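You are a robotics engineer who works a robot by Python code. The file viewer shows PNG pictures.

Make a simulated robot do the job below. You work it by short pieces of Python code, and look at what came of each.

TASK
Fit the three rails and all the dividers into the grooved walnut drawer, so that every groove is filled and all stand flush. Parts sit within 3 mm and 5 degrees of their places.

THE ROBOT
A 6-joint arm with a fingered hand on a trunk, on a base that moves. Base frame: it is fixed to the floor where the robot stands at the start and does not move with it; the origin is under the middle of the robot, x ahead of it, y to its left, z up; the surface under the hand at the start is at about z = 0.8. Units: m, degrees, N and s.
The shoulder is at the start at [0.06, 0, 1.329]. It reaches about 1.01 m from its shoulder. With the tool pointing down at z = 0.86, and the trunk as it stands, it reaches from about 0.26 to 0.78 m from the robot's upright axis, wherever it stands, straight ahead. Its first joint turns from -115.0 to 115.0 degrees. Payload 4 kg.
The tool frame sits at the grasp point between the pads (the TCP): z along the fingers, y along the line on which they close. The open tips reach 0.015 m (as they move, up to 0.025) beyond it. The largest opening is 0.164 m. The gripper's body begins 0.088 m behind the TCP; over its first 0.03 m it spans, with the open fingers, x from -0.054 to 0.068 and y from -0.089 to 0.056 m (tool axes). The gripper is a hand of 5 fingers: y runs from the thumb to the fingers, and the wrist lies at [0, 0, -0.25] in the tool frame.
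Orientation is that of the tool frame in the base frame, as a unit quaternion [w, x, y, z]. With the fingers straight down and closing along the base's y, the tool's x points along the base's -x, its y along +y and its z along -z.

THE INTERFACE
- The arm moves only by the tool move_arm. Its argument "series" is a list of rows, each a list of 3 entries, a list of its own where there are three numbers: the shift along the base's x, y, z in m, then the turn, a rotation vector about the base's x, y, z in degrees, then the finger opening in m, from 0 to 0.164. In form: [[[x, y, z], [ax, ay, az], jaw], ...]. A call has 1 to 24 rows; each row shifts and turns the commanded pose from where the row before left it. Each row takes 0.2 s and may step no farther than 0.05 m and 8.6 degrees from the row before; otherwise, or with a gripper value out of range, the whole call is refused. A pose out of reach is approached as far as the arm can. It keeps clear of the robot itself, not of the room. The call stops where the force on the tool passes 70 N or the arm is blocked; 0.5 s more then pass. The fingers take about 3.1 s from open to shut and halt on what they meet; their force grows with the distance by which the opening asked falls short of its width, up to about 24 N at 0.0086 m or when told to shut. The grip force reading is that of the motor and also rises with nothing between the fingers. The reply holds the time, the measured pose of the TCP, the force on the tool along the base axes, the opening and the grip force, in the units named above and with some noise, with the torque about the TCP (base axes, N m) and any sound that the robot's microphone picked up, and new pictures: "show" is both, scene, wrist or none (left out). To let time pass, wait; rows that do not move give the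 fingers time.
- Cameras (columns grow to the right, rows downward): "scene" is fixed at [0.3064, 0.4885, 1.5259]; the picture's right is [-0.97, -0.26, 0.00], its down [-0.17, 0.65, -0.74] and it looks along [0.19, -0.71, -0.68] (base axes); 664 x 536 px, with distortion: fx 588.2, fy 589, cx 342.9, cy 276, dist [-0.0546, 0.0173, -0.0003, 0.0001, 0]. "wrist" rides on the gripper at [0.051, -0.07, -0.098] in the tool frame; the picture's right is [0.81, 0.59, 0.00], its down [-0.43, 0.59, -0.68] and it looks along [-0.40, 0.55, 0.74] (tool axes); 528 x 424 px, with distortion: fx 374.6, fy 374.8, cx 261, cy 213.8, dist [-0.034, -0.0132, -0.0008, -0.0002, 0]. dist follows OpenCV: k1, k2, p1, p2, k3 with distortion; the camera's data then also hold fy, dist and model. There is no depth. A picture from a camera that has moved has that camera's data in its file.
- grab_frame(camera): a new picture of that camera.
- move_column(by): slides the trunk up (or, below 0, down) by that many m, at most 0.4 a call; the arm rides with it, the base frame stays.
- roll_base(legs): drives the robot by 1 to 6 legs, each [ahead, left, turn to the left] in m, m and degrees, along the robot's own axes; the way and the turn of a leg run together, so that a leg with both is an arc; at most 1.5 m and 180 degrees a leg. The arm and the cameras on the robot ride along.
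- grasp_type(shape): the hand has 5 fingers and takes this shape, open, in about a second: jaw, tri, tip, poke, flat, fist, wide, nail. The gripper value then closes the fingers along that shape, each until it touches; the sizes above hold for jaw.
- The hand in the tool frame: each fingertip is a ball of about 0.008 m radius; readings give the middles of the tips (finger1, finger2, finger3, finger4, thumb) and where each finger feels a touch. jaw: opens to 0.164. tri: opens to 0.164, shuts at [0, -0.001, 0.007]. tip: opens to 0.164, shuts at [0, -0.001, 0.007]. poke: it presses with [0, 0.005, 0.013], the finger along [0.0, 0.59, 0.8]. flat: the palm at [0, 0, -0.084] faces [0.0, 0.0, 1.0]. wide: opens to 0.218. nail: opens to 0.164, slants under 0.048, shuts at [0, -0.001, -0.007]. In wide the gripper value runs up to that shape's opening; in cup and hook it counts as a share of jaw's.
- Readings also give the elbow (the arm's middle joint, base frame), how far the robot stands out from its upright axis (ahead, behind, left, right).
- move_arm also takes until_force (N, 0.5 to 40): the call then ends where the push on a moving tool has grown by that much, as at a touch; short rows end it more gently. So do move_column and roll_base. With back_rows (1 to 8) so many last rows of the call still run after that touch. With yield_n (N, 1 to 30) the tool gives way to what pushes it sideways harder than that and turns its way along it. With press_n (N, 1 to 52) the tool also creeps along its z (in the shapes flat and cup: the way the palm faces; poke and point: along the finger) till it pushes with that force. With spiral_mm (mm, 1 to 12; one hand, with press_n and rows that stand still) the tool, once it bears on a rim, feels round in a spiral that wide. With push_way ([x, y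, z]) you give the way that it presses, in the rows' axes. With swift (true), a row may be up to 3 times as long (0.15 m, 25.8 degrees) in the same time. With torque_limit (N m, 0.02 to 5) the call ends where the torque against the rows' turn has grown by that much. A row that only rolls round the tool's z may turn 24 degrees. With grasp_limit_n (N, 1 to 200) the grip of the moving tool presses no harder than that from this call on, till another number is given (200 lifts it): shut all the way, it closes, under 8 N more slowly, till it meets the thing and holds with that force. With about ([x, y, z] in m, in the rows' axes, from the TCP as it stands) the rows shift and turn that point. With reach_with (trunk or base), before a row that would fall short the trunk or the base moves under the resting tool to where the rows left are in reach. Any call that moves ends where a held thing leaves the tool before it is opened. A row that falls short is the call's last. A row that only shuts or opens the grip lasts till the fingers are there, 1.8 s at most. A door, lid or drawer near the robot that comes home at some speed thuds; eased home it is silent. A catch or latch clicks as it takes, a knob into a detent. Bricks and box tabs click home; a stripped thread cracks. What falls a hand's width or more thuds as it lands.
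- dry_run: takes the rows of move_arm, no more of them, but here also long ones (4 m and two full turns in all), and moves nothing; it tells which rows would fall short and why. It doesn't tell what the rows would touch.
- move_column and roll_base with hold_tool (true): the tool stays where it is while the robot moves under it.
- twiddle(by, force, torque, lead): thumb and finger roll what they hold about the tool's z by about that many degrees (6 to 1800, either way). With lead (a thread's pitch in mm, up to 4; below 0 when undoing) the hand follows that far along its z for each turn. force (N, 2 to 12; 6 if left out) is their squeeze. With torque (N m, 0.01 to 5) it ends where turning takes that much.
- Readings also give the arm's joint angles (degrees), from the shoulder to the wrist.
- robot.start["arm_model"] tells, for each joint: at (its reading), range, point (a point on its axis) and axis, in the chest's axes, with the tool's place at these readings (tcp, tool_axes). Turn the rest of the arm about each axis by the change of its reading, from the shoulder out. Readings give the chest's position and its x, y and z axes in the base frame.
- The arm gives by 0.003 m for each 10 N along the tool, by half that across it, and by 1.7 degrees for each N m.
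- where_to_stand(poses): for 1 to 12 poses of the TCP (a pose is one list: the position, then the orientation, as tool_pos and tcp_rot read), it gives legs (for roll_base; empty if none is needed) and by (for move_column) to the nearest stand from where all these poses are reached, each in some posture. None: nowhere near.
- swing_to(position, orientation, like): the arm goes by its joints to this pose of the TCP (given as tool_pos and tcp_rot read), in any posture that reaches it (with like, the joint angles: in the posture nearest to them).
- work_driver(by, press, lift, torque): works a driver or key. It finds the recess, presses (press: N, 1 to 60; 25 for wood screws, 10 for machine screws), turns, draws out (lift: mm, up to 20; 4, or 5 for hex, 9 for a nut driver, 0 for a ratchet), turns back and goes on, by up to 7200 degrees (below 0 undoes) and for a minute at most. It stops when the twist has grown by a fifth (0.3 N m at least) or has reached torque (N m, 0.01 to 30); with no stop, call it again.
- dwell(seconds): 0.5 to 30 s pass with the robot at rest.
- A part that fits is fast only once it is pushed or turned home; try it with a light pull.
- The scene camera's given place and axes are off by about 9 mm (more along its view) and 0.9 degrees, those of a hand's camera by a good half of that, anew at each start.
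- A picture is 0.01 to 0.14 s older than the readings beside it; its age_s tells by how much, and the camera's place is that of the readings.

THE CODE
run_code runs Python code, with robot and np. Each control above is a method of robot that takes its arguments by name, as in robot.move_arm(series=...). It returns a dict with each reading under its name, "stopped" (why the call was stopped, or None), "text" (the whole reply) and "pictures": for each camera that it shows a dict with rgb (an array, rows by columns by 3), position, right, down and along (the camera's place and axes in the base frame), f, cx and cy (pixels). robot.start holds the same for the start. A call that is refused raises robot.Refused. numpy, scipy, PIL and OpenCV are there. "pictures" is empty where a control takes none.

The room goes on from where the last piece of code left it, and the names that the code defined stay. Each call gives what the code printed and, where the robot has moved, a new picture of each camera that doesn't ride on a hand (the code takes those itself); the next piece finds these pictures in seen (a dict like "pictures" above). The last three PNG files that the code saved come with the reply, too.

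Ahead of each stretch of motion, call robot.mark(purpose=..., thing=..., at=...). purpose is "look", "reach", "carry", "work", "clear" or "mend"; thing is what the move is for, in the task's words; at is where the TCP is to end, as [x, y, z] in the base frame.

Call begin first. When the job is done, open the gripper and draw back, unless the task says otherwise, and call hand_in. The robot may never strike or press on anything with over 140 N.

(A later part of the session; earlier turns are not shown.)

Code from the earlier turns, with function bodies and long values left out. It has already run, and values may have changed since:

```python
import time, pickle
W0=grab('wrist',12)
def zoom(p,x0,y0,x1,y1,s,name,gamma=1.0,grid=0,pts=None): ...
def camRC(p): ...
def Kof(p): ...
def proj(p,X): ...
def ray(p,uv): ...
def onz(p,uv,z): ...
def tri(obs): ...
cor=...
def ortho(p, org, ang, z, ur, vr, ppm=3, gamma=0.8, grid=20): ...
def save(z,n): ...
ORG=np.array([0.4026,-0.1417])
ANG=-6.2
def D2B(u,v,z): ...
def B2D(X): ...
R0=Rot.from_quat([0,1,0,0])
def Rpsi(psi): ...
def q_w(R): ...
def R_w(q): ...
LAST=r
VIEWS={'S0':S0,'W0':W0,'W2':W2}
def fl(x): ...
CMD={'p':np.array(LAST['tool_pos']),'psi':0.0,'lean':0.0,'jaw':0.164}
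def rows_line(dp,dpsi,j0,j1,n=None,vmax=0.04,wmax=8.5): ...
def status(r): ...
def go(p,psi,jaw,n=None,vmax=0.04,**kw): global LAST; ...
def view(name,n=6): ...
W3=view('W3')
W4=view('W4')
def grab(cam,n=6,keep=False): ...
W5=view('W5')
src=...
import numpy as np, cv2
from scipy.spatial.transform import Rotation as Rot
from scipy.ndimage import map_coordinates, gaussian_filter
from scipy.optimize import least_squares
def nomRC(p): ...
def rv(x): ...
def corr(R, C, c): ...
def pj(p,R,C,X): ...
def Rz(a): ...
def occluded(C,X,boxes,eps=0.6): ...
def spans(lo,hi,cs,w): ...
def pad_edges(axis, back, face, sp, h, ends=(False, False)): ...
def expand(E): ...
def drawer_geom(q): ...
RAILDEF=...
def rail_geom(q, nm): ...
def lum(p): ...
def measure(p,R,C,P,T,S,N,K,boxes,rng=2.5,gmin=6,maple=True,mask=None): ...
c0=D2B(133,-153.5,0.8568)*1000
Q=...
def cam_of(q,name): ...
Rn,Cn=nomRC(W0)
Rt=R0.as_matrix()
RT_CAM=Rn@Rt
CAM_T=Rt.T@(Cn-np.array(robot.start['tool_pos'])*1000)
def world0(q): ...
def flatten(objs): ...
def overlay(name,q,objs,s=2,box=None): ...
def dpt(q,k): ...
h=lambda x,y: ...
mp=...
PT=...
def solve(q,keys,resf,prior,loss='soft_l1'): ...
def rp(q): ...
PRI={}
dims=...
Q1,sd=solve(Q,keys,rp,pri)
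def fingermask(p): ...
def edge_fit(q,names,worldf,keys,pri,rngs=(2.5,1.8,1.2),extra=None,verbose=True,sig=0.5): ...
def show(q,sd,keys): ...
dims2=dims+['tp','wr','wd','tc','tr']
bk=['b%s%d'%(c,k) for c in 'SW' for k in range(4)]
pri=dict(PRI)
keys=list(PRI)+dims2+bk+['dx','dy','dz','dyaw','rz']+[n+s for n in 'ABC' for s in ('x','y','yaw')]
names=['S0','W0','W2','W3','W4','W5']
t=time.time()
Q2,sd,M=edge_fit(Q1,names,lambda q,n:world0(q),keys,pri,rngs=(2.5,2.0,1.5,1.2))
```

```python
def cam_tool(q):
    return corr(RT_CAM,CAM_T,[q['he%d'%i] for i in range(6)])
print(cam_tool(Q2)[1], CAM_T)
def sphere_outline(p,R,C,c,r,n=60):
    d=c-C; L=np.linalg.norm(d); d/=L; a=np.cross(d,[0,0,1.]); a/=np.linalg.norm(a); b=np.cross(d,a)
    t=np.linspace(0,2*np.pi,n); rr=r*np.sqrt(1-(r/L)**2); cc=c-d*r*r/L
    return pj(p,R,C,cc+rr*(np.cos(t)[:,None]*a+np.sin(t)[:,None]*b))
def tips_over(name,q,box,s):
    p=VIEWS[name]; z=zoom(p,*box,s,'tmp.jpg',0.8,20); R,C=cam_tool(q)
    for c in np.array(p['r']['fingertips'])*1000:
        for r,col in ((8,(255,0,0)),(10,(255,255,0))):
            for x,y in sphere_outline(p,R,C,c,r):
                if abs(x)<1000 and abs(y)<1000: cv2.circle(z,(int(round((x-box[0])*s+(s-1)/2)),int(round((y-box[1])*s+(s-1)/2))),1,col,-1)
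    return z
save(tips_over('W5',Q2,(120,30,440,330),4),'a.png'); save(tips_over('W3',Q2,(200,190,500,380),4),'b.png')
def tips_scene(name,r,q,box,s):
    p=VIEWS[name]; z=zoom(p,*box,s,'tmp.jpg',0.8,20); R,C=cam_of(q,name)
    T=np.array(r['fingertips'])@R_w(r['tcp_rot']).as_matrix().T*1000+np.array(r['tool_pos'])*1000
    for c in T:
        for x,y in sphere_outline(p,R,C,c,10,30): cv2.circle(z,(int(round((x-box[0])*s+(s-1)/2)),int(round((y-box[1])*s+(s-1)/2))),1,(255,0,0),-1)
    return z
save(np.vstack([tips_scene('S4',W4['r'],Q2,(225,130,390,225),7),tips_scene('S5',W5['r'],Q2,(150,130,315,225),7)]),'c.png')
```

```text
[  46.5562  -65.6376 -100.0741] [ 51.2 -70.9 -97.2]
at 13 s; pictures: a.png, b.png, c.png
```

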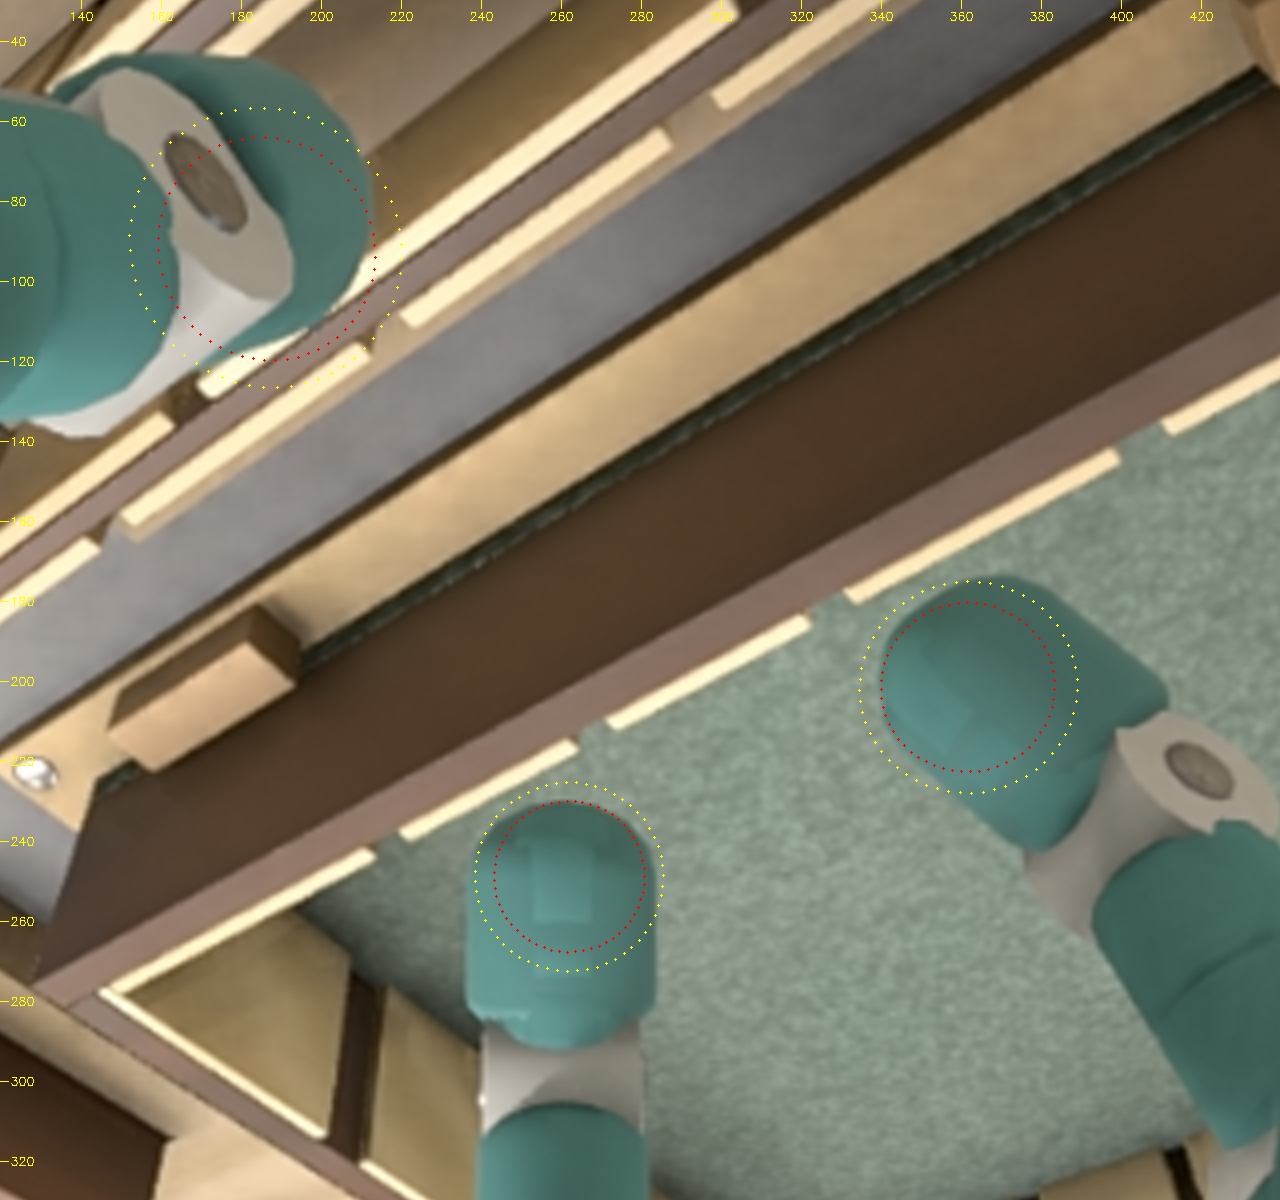

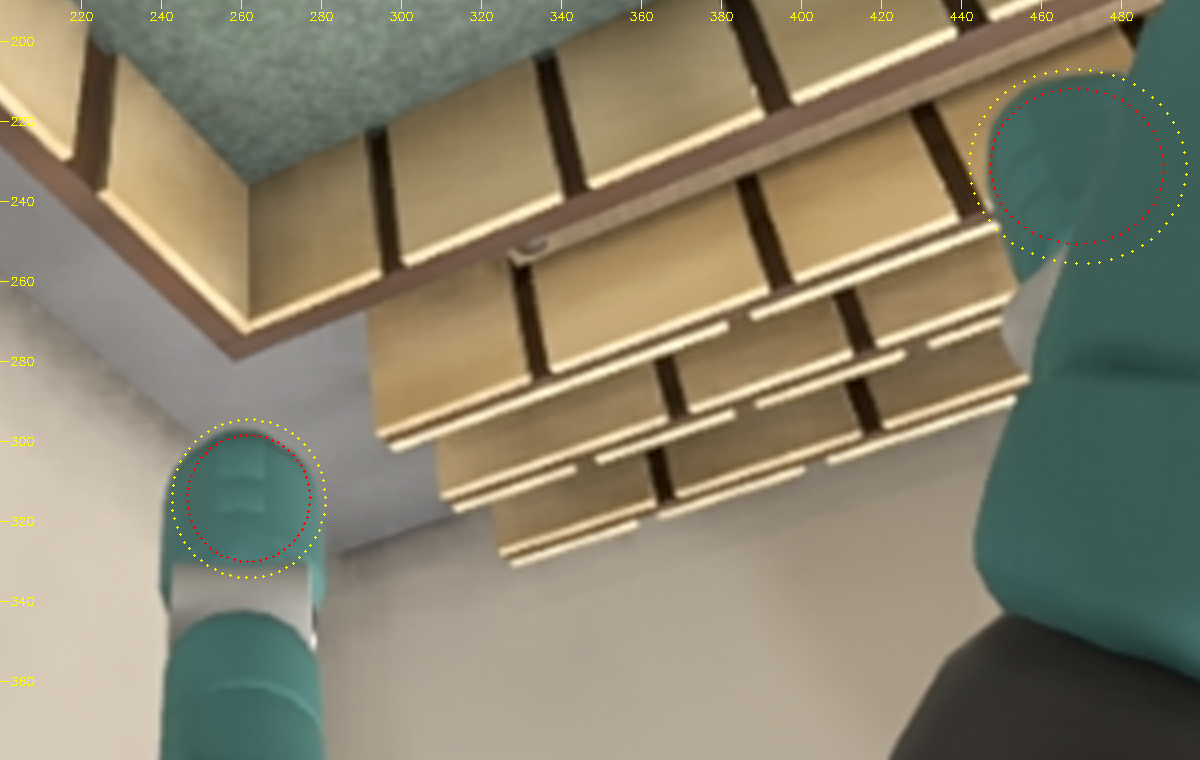

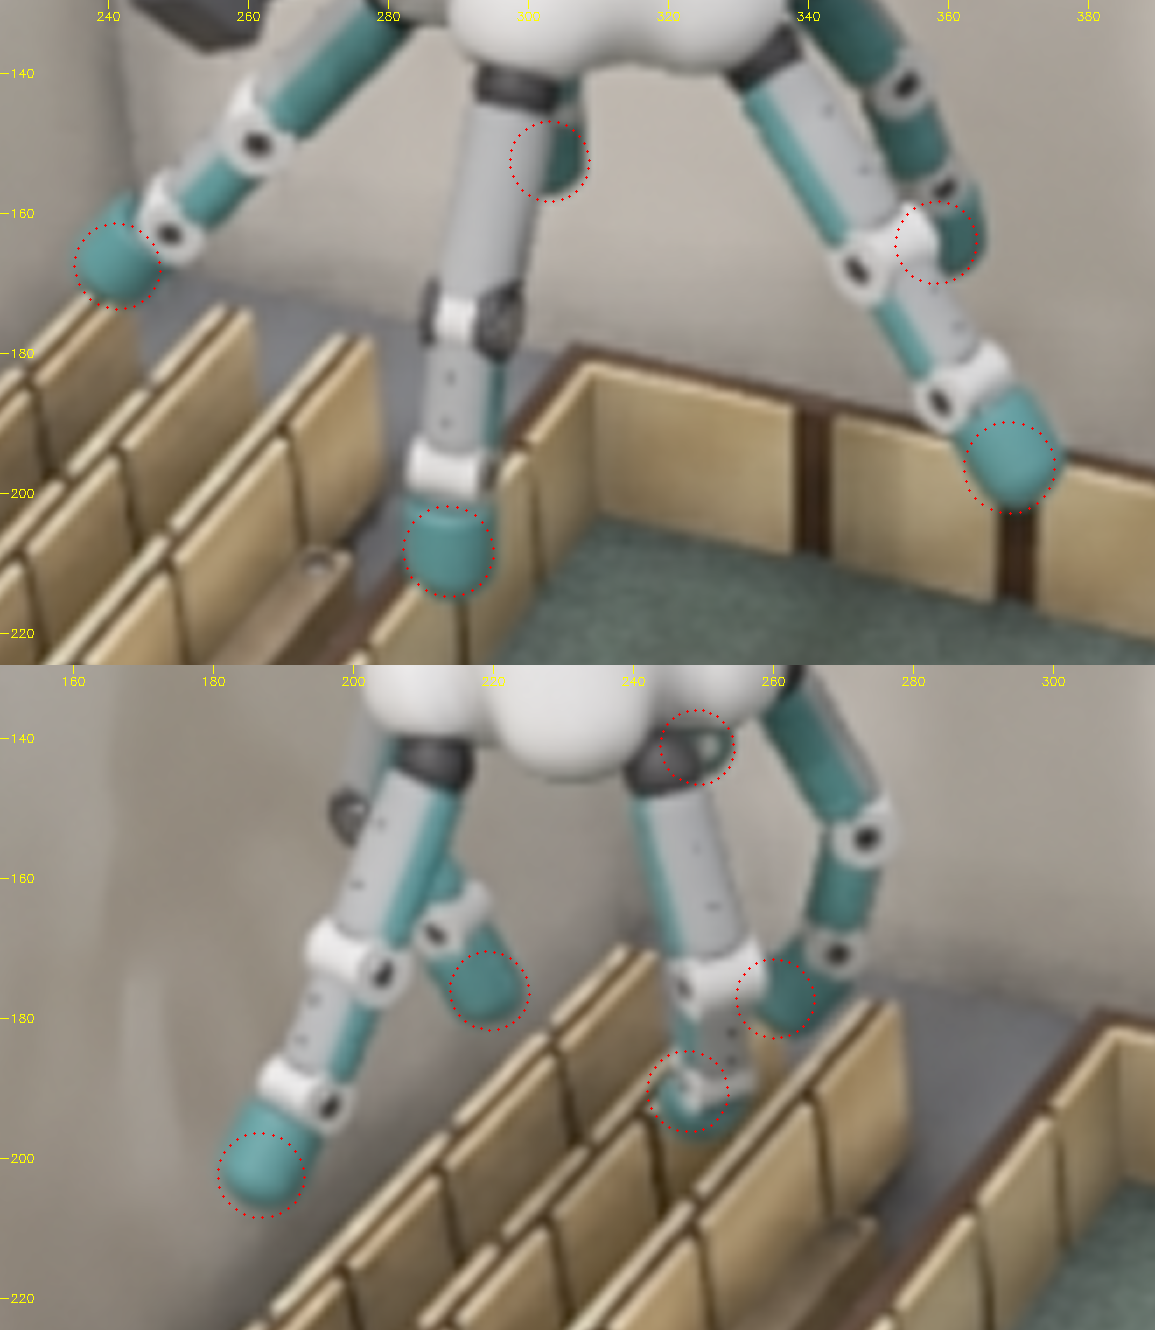

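```python
Q=Q2
def setD(q):
    global ORG,ANG
    ORG=np.array([q['dx'],q['dy']])/1000; ANG=q['dyaw']
setD(Q)
for nm in 'ABC': print(nm,B2D(np.array([Q[nm+'x'],Q[nm+'y'],Q['rz']])/1000))
print(W3['r']['fingertips'],W4['r']['fingertips'])
print(B2D(CMD['p']),B2D(LAST['tool_pos']))
# rail centre lies at tool y=-1.5 mm; tool y = -u here
CMD['p']=np.array(LAST['tool_pos'])
robot.mark(purpose='reach',thing='rail (nearest one)',at=fl(D2B(204.8,0.3,0.860)))
r=go(D2B(204.8,0.3,0.888),-275.96,0.024,n=4)
print(r['fingertips']); W6=view('W6'); VIEWS['S6']=grab('scene',4)
save(tips_over('W6',Q,(0,0,528,424),2),'a.png'); save(tips_scene('S6',r,Q,(170,110,300,250),8),'b.png')
```

```text
A [[206.3491   0.2621 857.5748]]
B [[246.1976   0.0904 857.5748]]
C [[286.0896   0.193  857.5748]]
[[0.1127, -0.037, -0.0113], [0.0525, 0.073, 0.0069], [-0.0527, 0.0733, 0.0073], [-0.1127, -0.0369, -0.0106], [0.0002, -0.0901, 0.0067]] [[0.1127, -0.037, -0.0113], [0.0525, 0.073, 0.0069], [-0.0527, 0.0733, 0.0073], [-0.1127, -0.0369, -0.0106], [0.0002, -0.0901, 0.0067]]
[[204.5694  -9.487  945.    ]] [[204.7188 -11.8168 943.3   ]]
t 14.3 stop None D [204.61   4.66 888.9 ] rot [83.84 -0.15  0.17] F [0.3, 0.7, -0.2] M [0.0, -0.01, -0.03] gap 0.0264 gf 0.9 q [22.0, 63.3, 0.0, 82.3, -0.3, 34.3, 164.4]
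[[0.1107, -0.0358, -0.0081], [0.0124, 0.0179, 0.0063], [-0.0126, 0.0182, 0.0071], [-0.1107, -0.0361, -0.0083], [-0.0003, -0.0206, 0.0061]]
at 14 s; pictures: scene, a.png, b.png
```

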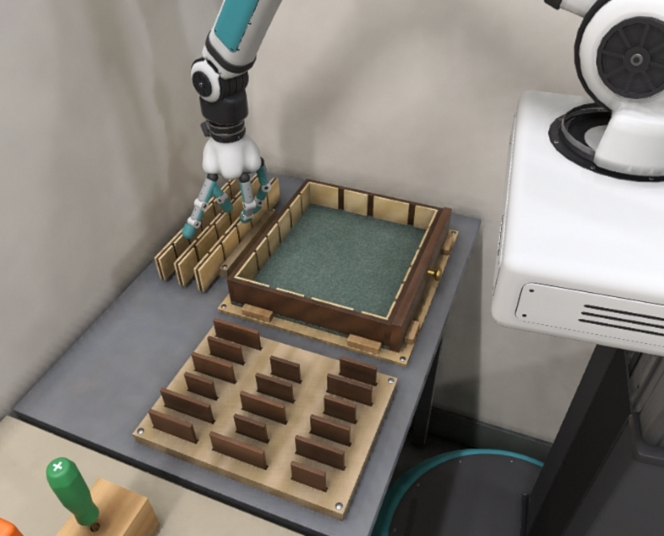

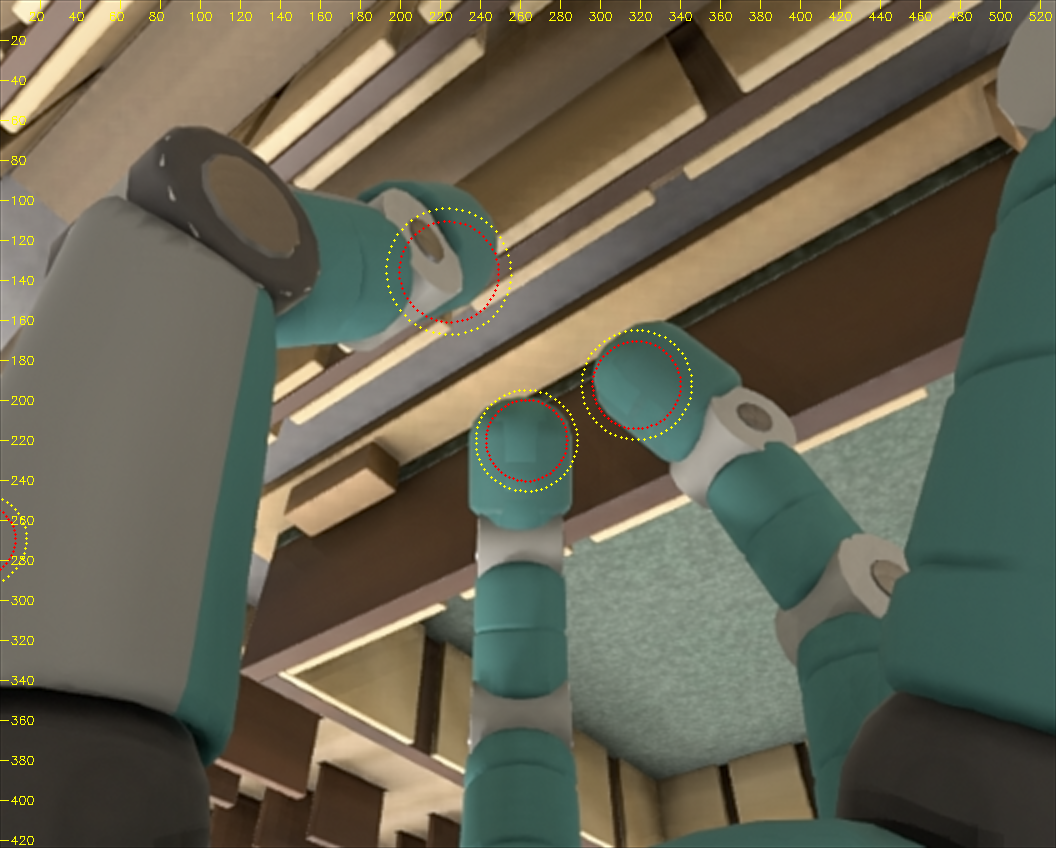

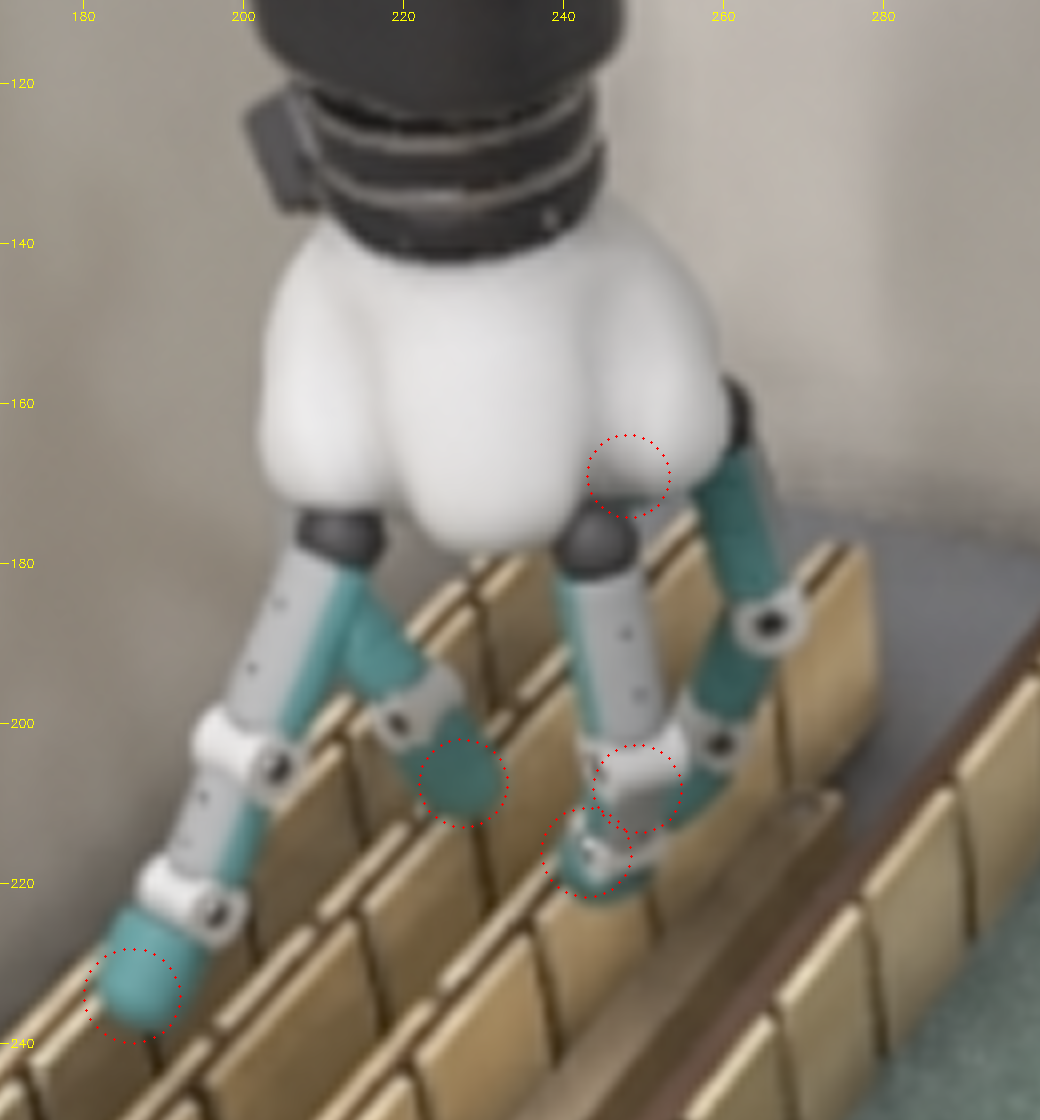

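```python
def tcp_of(p):
    R,C=nomRC(p); Rt=R.T@RT_CAM; return C-Rt@CAM_T,Rt
def eul(Rt): return (Rot.from_matrix(Rt)*R0.inv()).as_euler('xyz',degrees=True)
for n in ('W3','W4','W5','W6'):
    t,Rt=tcp_of(VIEWS[n]); print(n,B2D(t/1000),eul(Rt),B2D(VIEWS[n]['r']['tool_pos']))
names=['S0','W0','W2','W3','W4','W5','W6']
for i in range(6): keys.append('W6_%d'%i); pri['W6_%d'%i]=(0,0.4 if i<3 else 0.1)
Q3,sd,M=edge_fit(Q,names,lambda q,n:world0(q),keys,pri,rngs=(3.5,2.5,1.5,1.2))
show(Q3,sd,keys)
# finger joints from the wrist picture: axle caps lie ~10 mm beside the finger's plane
R,C=cam_tool(Q3)
def wray(p,R,uv):
    n=cv2.undistortPointsIter(np.array(uv,float).reshape(-1,1,2),Kof(p),np.array(p['dist'],float),None,None,(3,50,1e-9)).reshape(-1,2)
    d=np.r_[n[0],1]@R; return d/np.linalg.norm(d)
def capjoint(uv,az,side):
    e=np.array([np.cos(np.radians(az)),np.sin(np.radians(az)),0]); n=np.array([-e[1],e[0],0]); d=wray(W6,R,uv)
    s=np.sign(C@n)*side; X=C+d*(s-C@n)/(d@n); return round(X@e,1),round(X[2],1)
print('thumb dip',capjoint((213,119),-90,10),'pip',capjoint((125,103),-90,11))
print('f2 dip',capjoint((375,208),54,10),'pip',capjoint((444,289),54,11))
print('W5 thumb dip',capjoint((171,75),-90,10),'pip',capjoint((62,57),-90,11),'f2 dip',capjoint((419.5,222.5),54,10))
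```

```text
W3 [[ -60.7973  -26.4866 1010.4495]] [  0.1645   0.1734 -93.4437] [[ -61.1763  -26.6368 1009.1   ]]
W4 [[ 54.1639  -4.6967 985.005 ]] [ -0.0647  -0.3173 173.0642] [[ 54.5565  -4.5308 984.3   ]]
W5 [[202.1002 -10.284  945.2763]] [-0.0397  0.196  83.8208] [[204.7188 -11.8168 943.3   ]]
W6 [[204.169    3.9808 889.7853]] [ 0.0661  0.2207 84.0002] [[204.6116   4.6607 888.9   ]]
S0 1227 mad 0.097; W0 301 mad 0.115; W2 286 mad 0.128; W3 647 mad 0.107; W4 238 mad 0.135; W5 412 mad 0.154; W6 229 mad 0.189; 
he0=-0.23(0.37)  he3=-0.12(0.05)  sc0=5.86(1.47)  sc3=0.42(0.04)  he1=6.70(2.44)  he4=0.28(0.07)  sc1=4.85(2.73)  sc4=-0.27(0.08)  he2=2.70(2.63)  he5=-0.14(0.08)  sc2=13.29(2.68)  sc5=-0.25(0.06)  Hu=132.66(0.17)  Hv=153.10(0.21)  Lr=305.88(0.52)  ur0=-83.55(0.13)  ur1=0.47(0.08)  ur2=62.49(0.11)  vf0=107.93(0.19)  vf1=63.92(0.15)  vf2=19.96(0.12)  vf3=-29.92(0.13)  vf4=-94.85(0.17)  vb0=79.99(0.15)  vb1=36.03(0.11)  vb2=-7.88(0.10)  vb3=-57.84(0.13)  vb4=-107.89(0.19)  l2_0=45.22(0.15)  l2_1=-49.95(0.19)  l2_2=-104.78(0.26)  l3_0=100.05(0.23)  l3_1=30.17(0.14)  l3_2=-19.78(0.12)  l3_3=-74.77(0.19)  tp=2.86(0.06)  wr=13.22(0.12)  wd=7.06(0.08)  tc=5.61(0.07)  tr=11.42(0.07)  bS0=-0.29(0.03)  bS1=-0.45(0.03)  bS2=-0.20(0.04)  bS3=-0.10(0.04)  bW0=-0.26(0.04)  bW1=-0.31(0.04)  bW2=-0.04(0.06)  bW3=-0.19(0.05)  dx=516.60(0.18)  dy=-302.24(0.21)  dz=864.70(3.60)  dyaw=-6.00(0.09)  rz=856.65(3.60)  Ax=722.36(0.32)  Ay=-323.61(0.37)  Ayaw=173.98(0.09)  Bx=762.07(0.37)  By=-328.05(0.41)  Byaw=-5.99(0.10)  Cx=801.87(0.42)  Cy=-332.09(0.48)  Cyaw=-6.00(0.10)  W0_0=-0.45(0.28)  W0_1=0.18(0.31)  W0_2=0.39(0.28)  W0_3=0.08(0.06)  W0_4=0.06(0.05)  W0_5=0.07(0.05)  W2_0=0.43(0.28)  W2_1=-0.11(0.31)  W2_2=0.45(0.28)  W2_3=0.03(0.06)  W2_4=-0.02(0.05)  W2_5=0.02(0.05)  W3_0=0.34(0.32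)  W3_1=-0.20(0.31)  W3_2=-0.17(0.23)  W3_3=-0.05(0.05)  W3_4=0.04(0.06)  W3_5=-0.00(0.05)  W4_0=-0.17(0.31)  W4_1=0.49(0.31)  W4_2=-0.21(0.23)  W4_3=0.02(0.07)  W4_4=0.03(0.06)  W4_5=-0.07(0.05)  W5_0=1.00(0.27)  W5_1=-0.15(0.28)  W5_2=-0.34(0.22)  W5_3=-0.04(0.05)  W5_4=-0.02(0.05)  W5_5=-0.02(0.04)  W6_0=-1.13(0.27)  W6_1=-0.19(0.28)  W6_2=-0.09(0.23)  W6_3=-0.02(0.05)  W6_4=-0.03(0.07)  W6_5=0.01(0.05)
thumb dip (np.float64(34.7), np.float64(-14.1)) pip (np.float64(55.3), np.float64(-40.0))
f2 dip (np.float64(36.4), np.float64(-7.9)) pip (np.float64(50.3), np.float64(-38.1))
W5 thumb dip (np.float64(49.4), np.float64(-15.2)) pip (np.float64(66.5), np.float64(-43.2)) f2 dip (np.float64(53.2), np.float64(-9.4))
at 14 s; pictures: none, as the robot has not moved
```

```python
for i in range(3):
    p=robot.grab_frame(camera='wrist')['pictures']['wrist']; t,Rt=tcp_of(p); print(B2D(t/1000),eul(Rt),p['age_s']); time.sleep(0.5)
W7=view('W7'); print(np.abs(W7['rgb']-W6['rgb']).mean())
a=lum(W6); b=lum(W7)
for (x0,y0,x1,y1) in ((300,0,480,130),(130,290,235,420),(295,150,370,220),(290,330,410,410)):
    print(cv2.phaseCorrelate(a[y0:y1,x0:x1].astype(np.float64),b[y0:y1,x0:x1].astype(np.float64)))
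save(np.clip(128+3*(W7['rgb']-W6['rgb']),0,255).astype(np.uint8).repeat(2,0).repeat(2,1),'a.png')
```

```text
[[204.169    3.9808 889.7853]] [ 0.0661  0.2207 84.0002] 0.036
[[204.169    3.9808 889.7853]] [ 0.0661  0.2207 84.0002] 0.036
[[204.169    3.9808 889.7853]] [ 0.0661  0.2207 84.0002] 0.036
1.8913823
((0.002096836468084007, 0.507777952646137), 1.0039201695641964)
((0.0021937478558342605, 0.5078113548487835), 0.9989850245236569)
((0.4968974674616362, -0.0032631811423300405), 0.998126811957721)
((0.012649116580725206, -0.01268940455489087), 1.0033890263587248)
at 14 s; pictures: a.png
```

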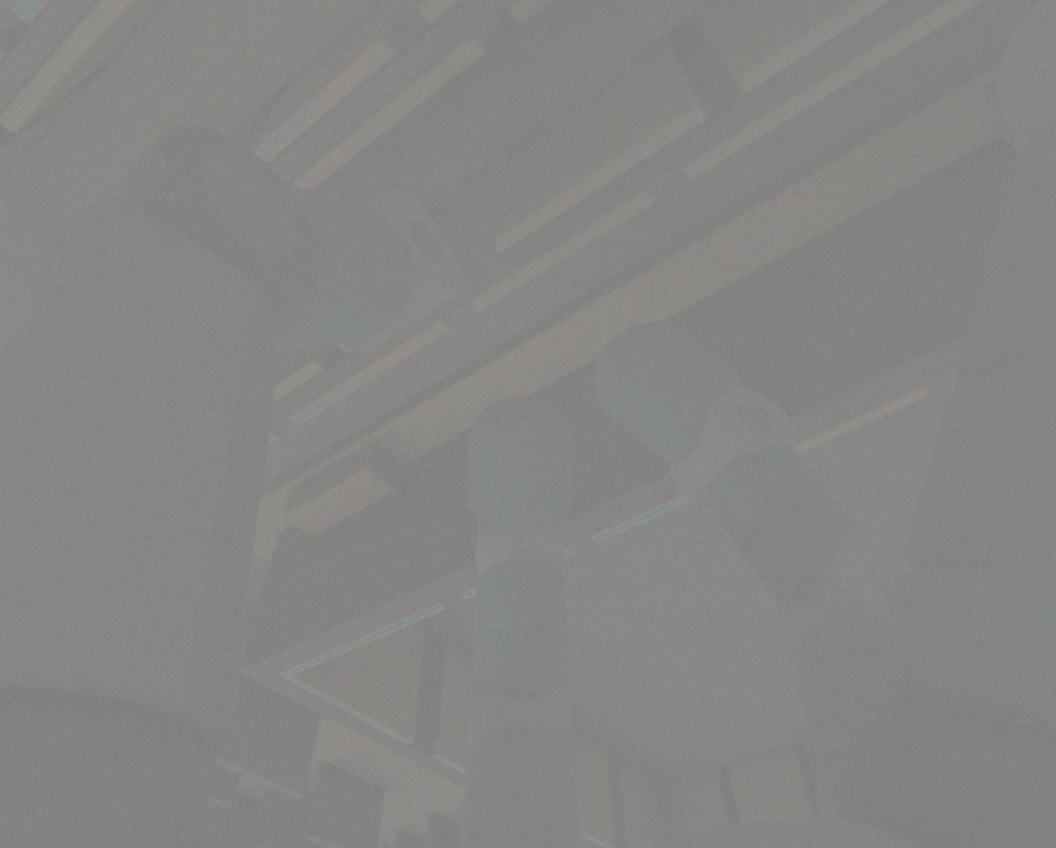

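```python
Q=Q3; setD(Q); del VIEWS['W7']
for nm in 'ABC': print(nm,B2D(np.array([Q[nm+'x'],Q[nm+'y'],Q['rz']])/1000))
def dvec(du,dv,dz):
    a=np.radians(ANG); return np.array([du*np.cos(a)-dv*np.sin(a),du*np.sin(a)+dv*np.cos(a),dz])/1000
def mv(rows,**kw):
    global LAST
    r=robot.move_arm(series=rows,**kw); LAST=r; CMD['jaw']=rows[-1][2]; status(r); return r
def still(n,jaw=None): return [[[0.,0.,0.],[0.,0.,0.],float(CMD['jaw'] if jaw is None else jaw)] for _ in range(n)]
def step(du,dv,dz,rot=(0,0,0),jaw=None,n=1):
    return [[fl(dvec(du,dv,dz)/n),fl(np.array(rot)/n),float(CMD['jaw'] if jaw is None else jaw)] for _ in range(n)]
def fitview(name,q,worldf,extra_keys=(),extra_pri={},rngs=(4,2.5,1.5,1.2),ps=1.5,pr=0.3):
    ks=[name+'_%d'%i for i in range(6)]; pr_={k:(0,ps if i<3 else pr) for i,k in enumerate(ks)}; pr_.update(extra_pri)
    q=dict(q); q.update({k:q.get(k,0.) for k in ks})
    q,sd,M=edge_fit(q,[name],worldf,ks+list(extra_keys),pr_,rngs=rngs)
    t,Rt=tcp_of(VIEWS[name]); d=np.array([q[k] for k in ks])
    print(name,'read',B2D(t/1000)[0].round(2),eul(Rt).round(2),'seen',B2D((t+d[:3])/1000)[0].round(2),eul(rv(d[3:])@Rt).round(2),'sd',np.array([sd[k] for k in ks]).round(2))
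    return q,sd
r=mv(step(0.8,-3,-16,jaw=0.020,n=2)+still(3,0.020)); print(r['fingertips'])
W7=view('W7'); Q,_=fitview('W7',Q,lambda q,n:world0(q))
save(overlay('W7',Q,world0(Q)),'a.png')
```

```text
A [[206.8663   0.2552 856.6507]]
B [[246.8311  -0.0052 856.6507]]
C [[286.8258   0.1366 856.6507]]
t 15.4 stop None D [205.14  -0.12 872.9 ] rot [84.   -0.15  0.17] F [0.6, 0.5, 0.5] M [0.0, -0.03, 0.03] gap 0.0203 gf 0.0 q [22.3, 65.7, 0.0, 80.5, -0.3, 33.7, 164.1]
[[0.1126, -0.0365, -0.0103], [0.0104, 0.0137, 0.0058], [-0.0095, 0.0134, 0.0064], [-0.1107, -0.0361, -0.0083], [0.0, -0.0176, 0.006]]
W7 205 mad 0.189; 
W7 read [204.3   -1.79 874.58] [-0.04  0.31 84.06] seen [203.86   0.45 873.99] [-0.03  0.22 84.04] sd [0.04 0.05 0.1  0.03 0.06 0.02]
at 15 s; pictures: scene, a.png
```

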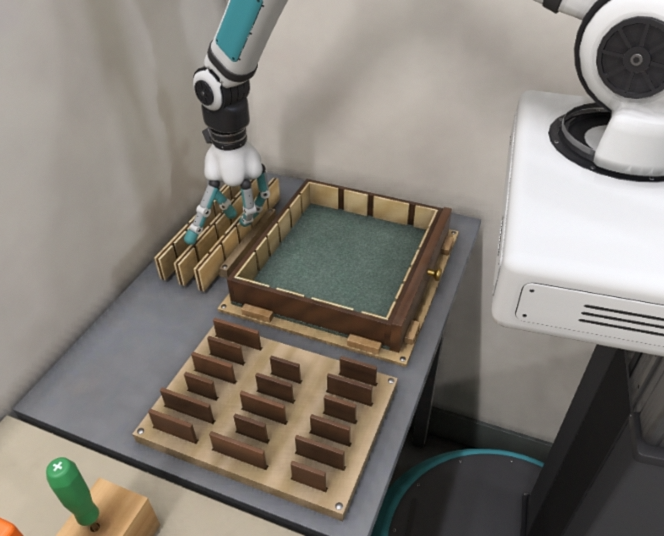

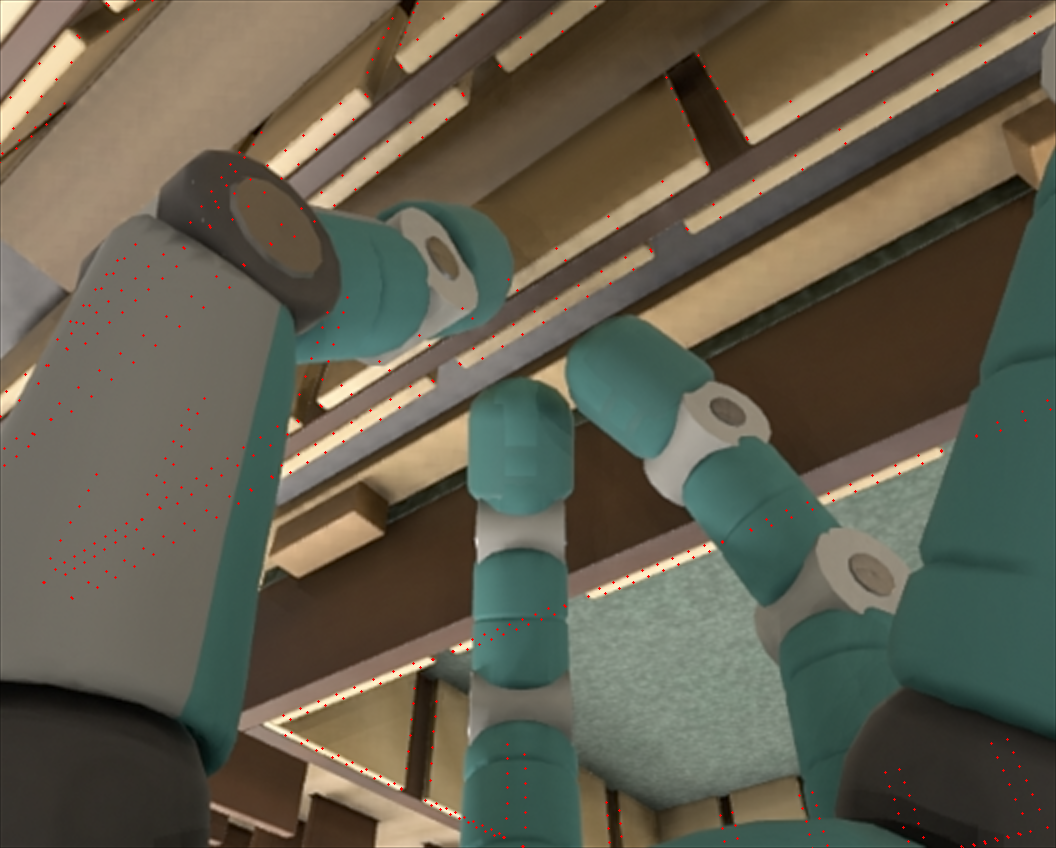

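```python
r=mv(step(1.0,0,-5)+step(0,0,-10.3,n=2)+still(2),until_force=3); print(r['text'])
W8=view('W8'); Q,_=fitview('W8',Q,lambda q,n:world0(q))
save(overlay('W8',Q,world0(Q)),'a.png')
VIEWS['S8']=grab('scene',4); save(overlay('S8',Q,world0(Q),7,(145,150,300,300)),'b.png')
```

```text
t 16.9 stop None D [205.36  -2.2  857.8 ] rot [84.   -0.08  0.09] F [0.6, -0.4, -0.5] M [0.0, 0.04, 0.0] gap 0.0204 gf 0.1 q [22.4, 67.8, 0.0, 79.0, -0.1, 33.1, 163.8]
time: 16.9
tool_pos: [0.7206, -0.3259, 0.8578]
tcp_rot: [-0.001, -0.669, 0.743, 0.0]
force: [0.6, -0.4, -0.5]
mean force: [-0.07, 0.23, -0.01]
moment: [0.0, 0.04, 0.0]
finger_gap: 0.0204
grip_force: 0.1
shape: tri
fingertips: [[0.1125, -0.0355, -0.011], [0.0104, 0.0137, 0.0058], [-0.0095, 0.0134, 0.0064], [-0.1107, -0.0361, -0.0083], [0.0, -0.0176, 0.006]]
joint angles: [22.4, 67.8, 0.0, 79.0, -0.1, 33.1, 163.8]
elbow: [0.4849, -0.2282, 1.4254]
joints allow a turn about the tool's z of: [10.0, -330.0]
trunk travel left (down, up): [-0.857, 0.133]
robot x, y, heading: [0.1059, -0.0965, -0.1]
stands out: [0.703, 0.339, 0.314, 0.356]
chest position: [0.1097, -0.098, 1.3282]
chest axes: [[1.0, 0.0015, -0.002], [-0.0015, 1.0, 0.0001], [0.002, -0.0001, 1.0]]
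W8 187 mad 0.164; 
W8 read [204.04  -1.94 858.32] [-0.03  0.15 84.06] seen [204.06  -0.71 858.44] [-0.05  0.17 84.08] sd [0.05 0.04 0.09 0.03 0.06 0.02]
at 17 s; pictures: scene, a.png, b.png
```

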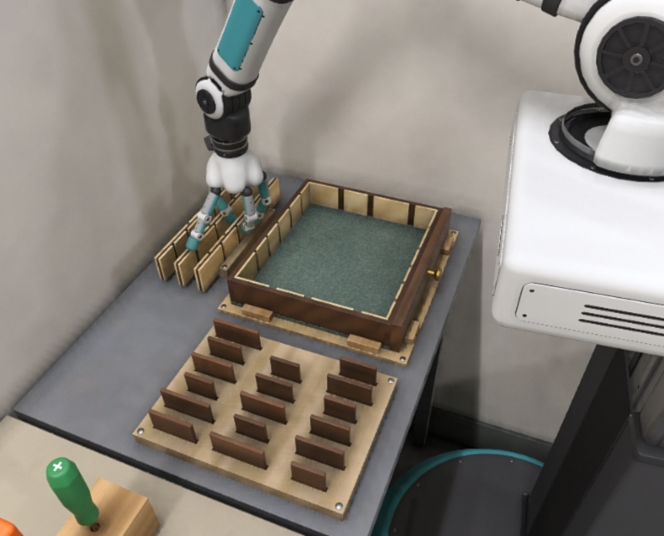

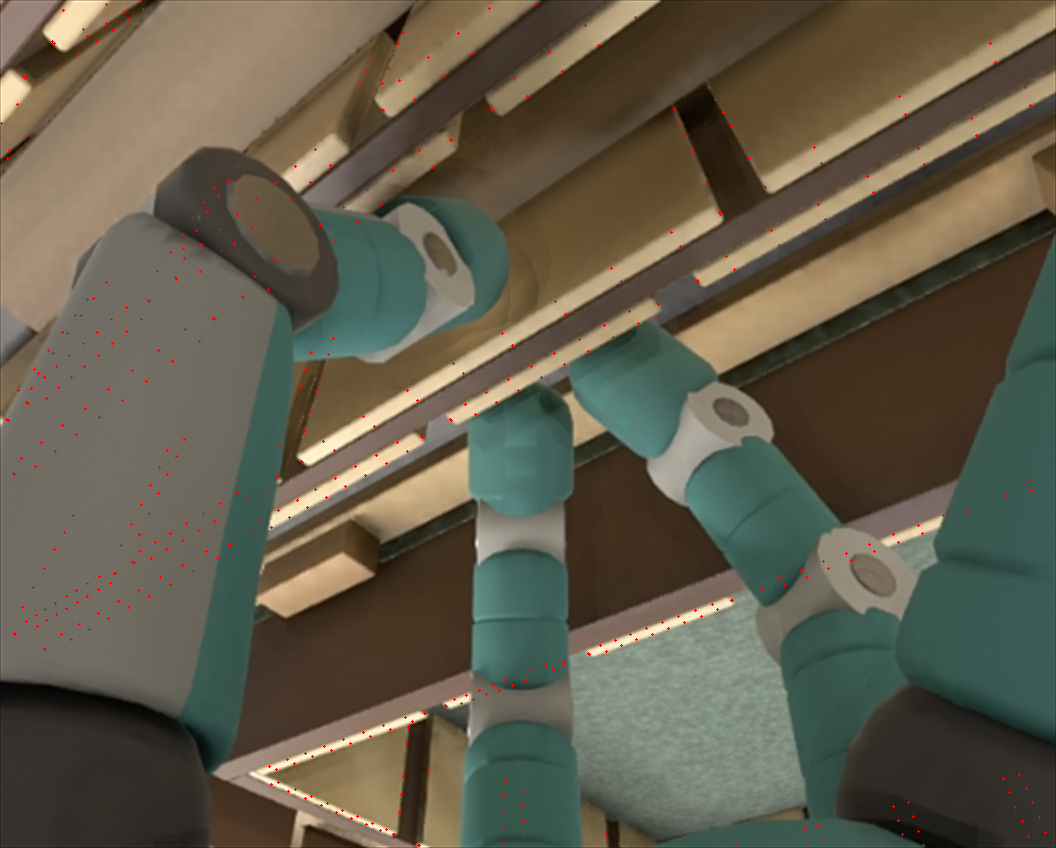

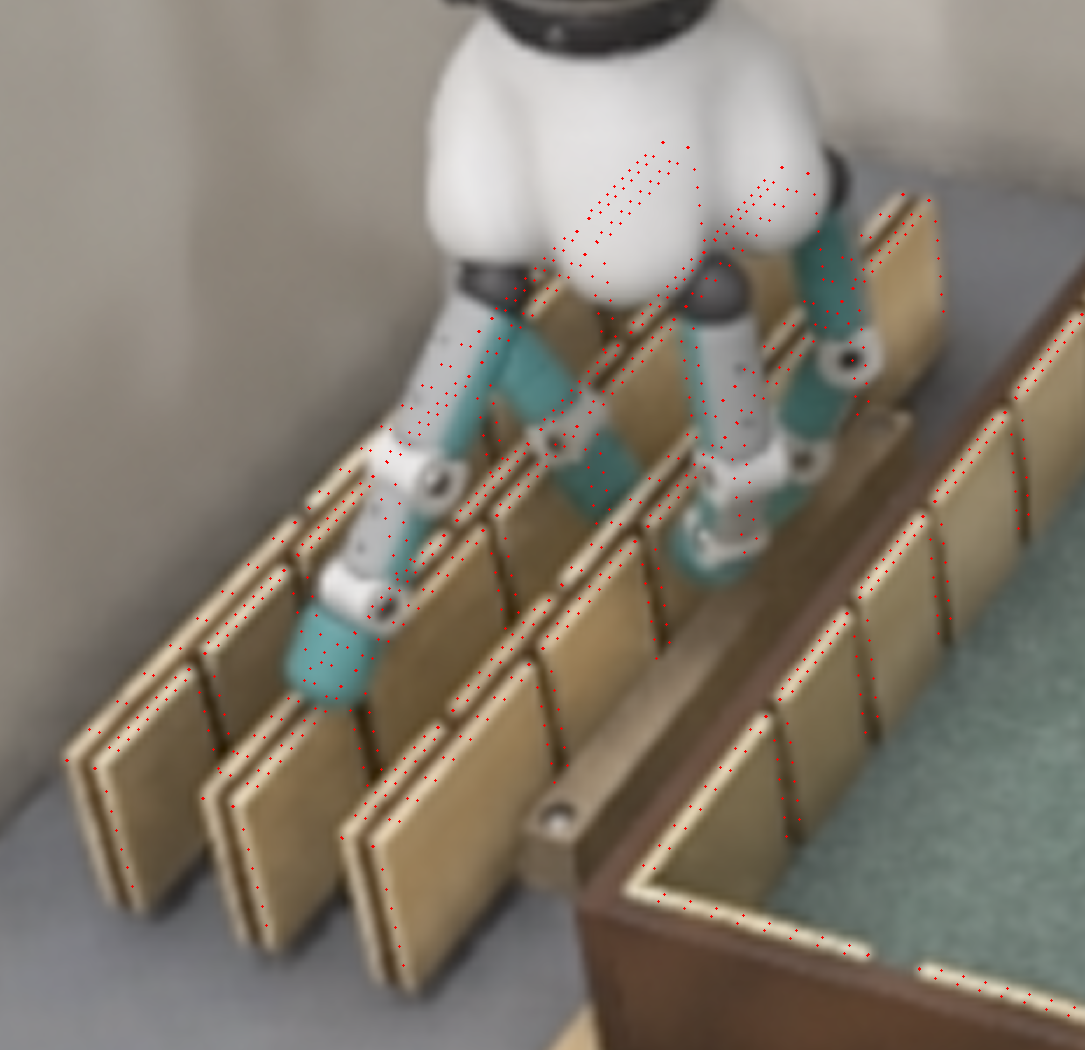

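```python
r=mv(step(0.5,0,0,jaw=0.0)+still(2,0.0),grasp_limit_n=12); print(r['text'])
W9=view('W9'); save(overlay('W9',Q|{'W9_%d'%i:0 for i in range(6)},world0(Q)),'a.png')
VIEWS['S9']=grab('scene',4); save(overlay('S9',Q,world0(Q),7,(145,150,300,300)),'b.png')
```

```text
t 19.2 stop None D [206.51  -0.68 857.1 ] rot [84.   -0.15  0.17] F [-0.7, 0.5, 0.0] M [-0.01, -0.01, 0.01] gap 0.0116 gf 12.1 q [22.3, 67.8, 0.0, 78.9, -0.2, 33.1, 164.0]
time: 19.2
tool_pos: [0.7219, -0.3245, 0.8571]
tcp_rot: [-0.002, -0.669, 0.743, 0.0]
force: [-0.7, 0.5, 0.0]
mean force: [-0.19, 0.04, 0.3]
moment: [-0.01, -0.01, 0.01]
finger_gap: 0.0116
grip_force: 12.1
shape: tri
fingertips: [[0.0898, -0.0296, 0.0049], [0.0071, 0.0096, 0.0058], [-0.0065, 0.0097, 0.0057], [-0.095, -0.0313, 0.0033], [0.0002, -0.0123, 0.0067]]
touch: [-, [0.0052, 0.0054, 0.0056], [-0.0058, 0.0043, 0.0053], -, [-0.0001, -0.0079, 0.0061]]
joint angles: [22.3, 67.8, 0.0, 78.9, -0.2, 33.1, 164.0]
elbow: [0.4855, -0.2256, 1.4245]
joints allow a turn about the tool's z of: [10.0, -330.0]
trunk travel left (down, up): [-0.857, 0.133]
robot x, y, heading: [0.1059, -0.0966, -0.1]
stands out: [0.703, 0.339, 0.314, 0.331]
chest position: [0.1099, -0.0981, 1.3282]
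chest axes: [[1.0, 0.0016, -0.0021], [-0.0016, 1.0, 0.0002], [0.0021, -0.0002, 1.0]]
at 19 s; pictures: scene, a.png, b.png
```

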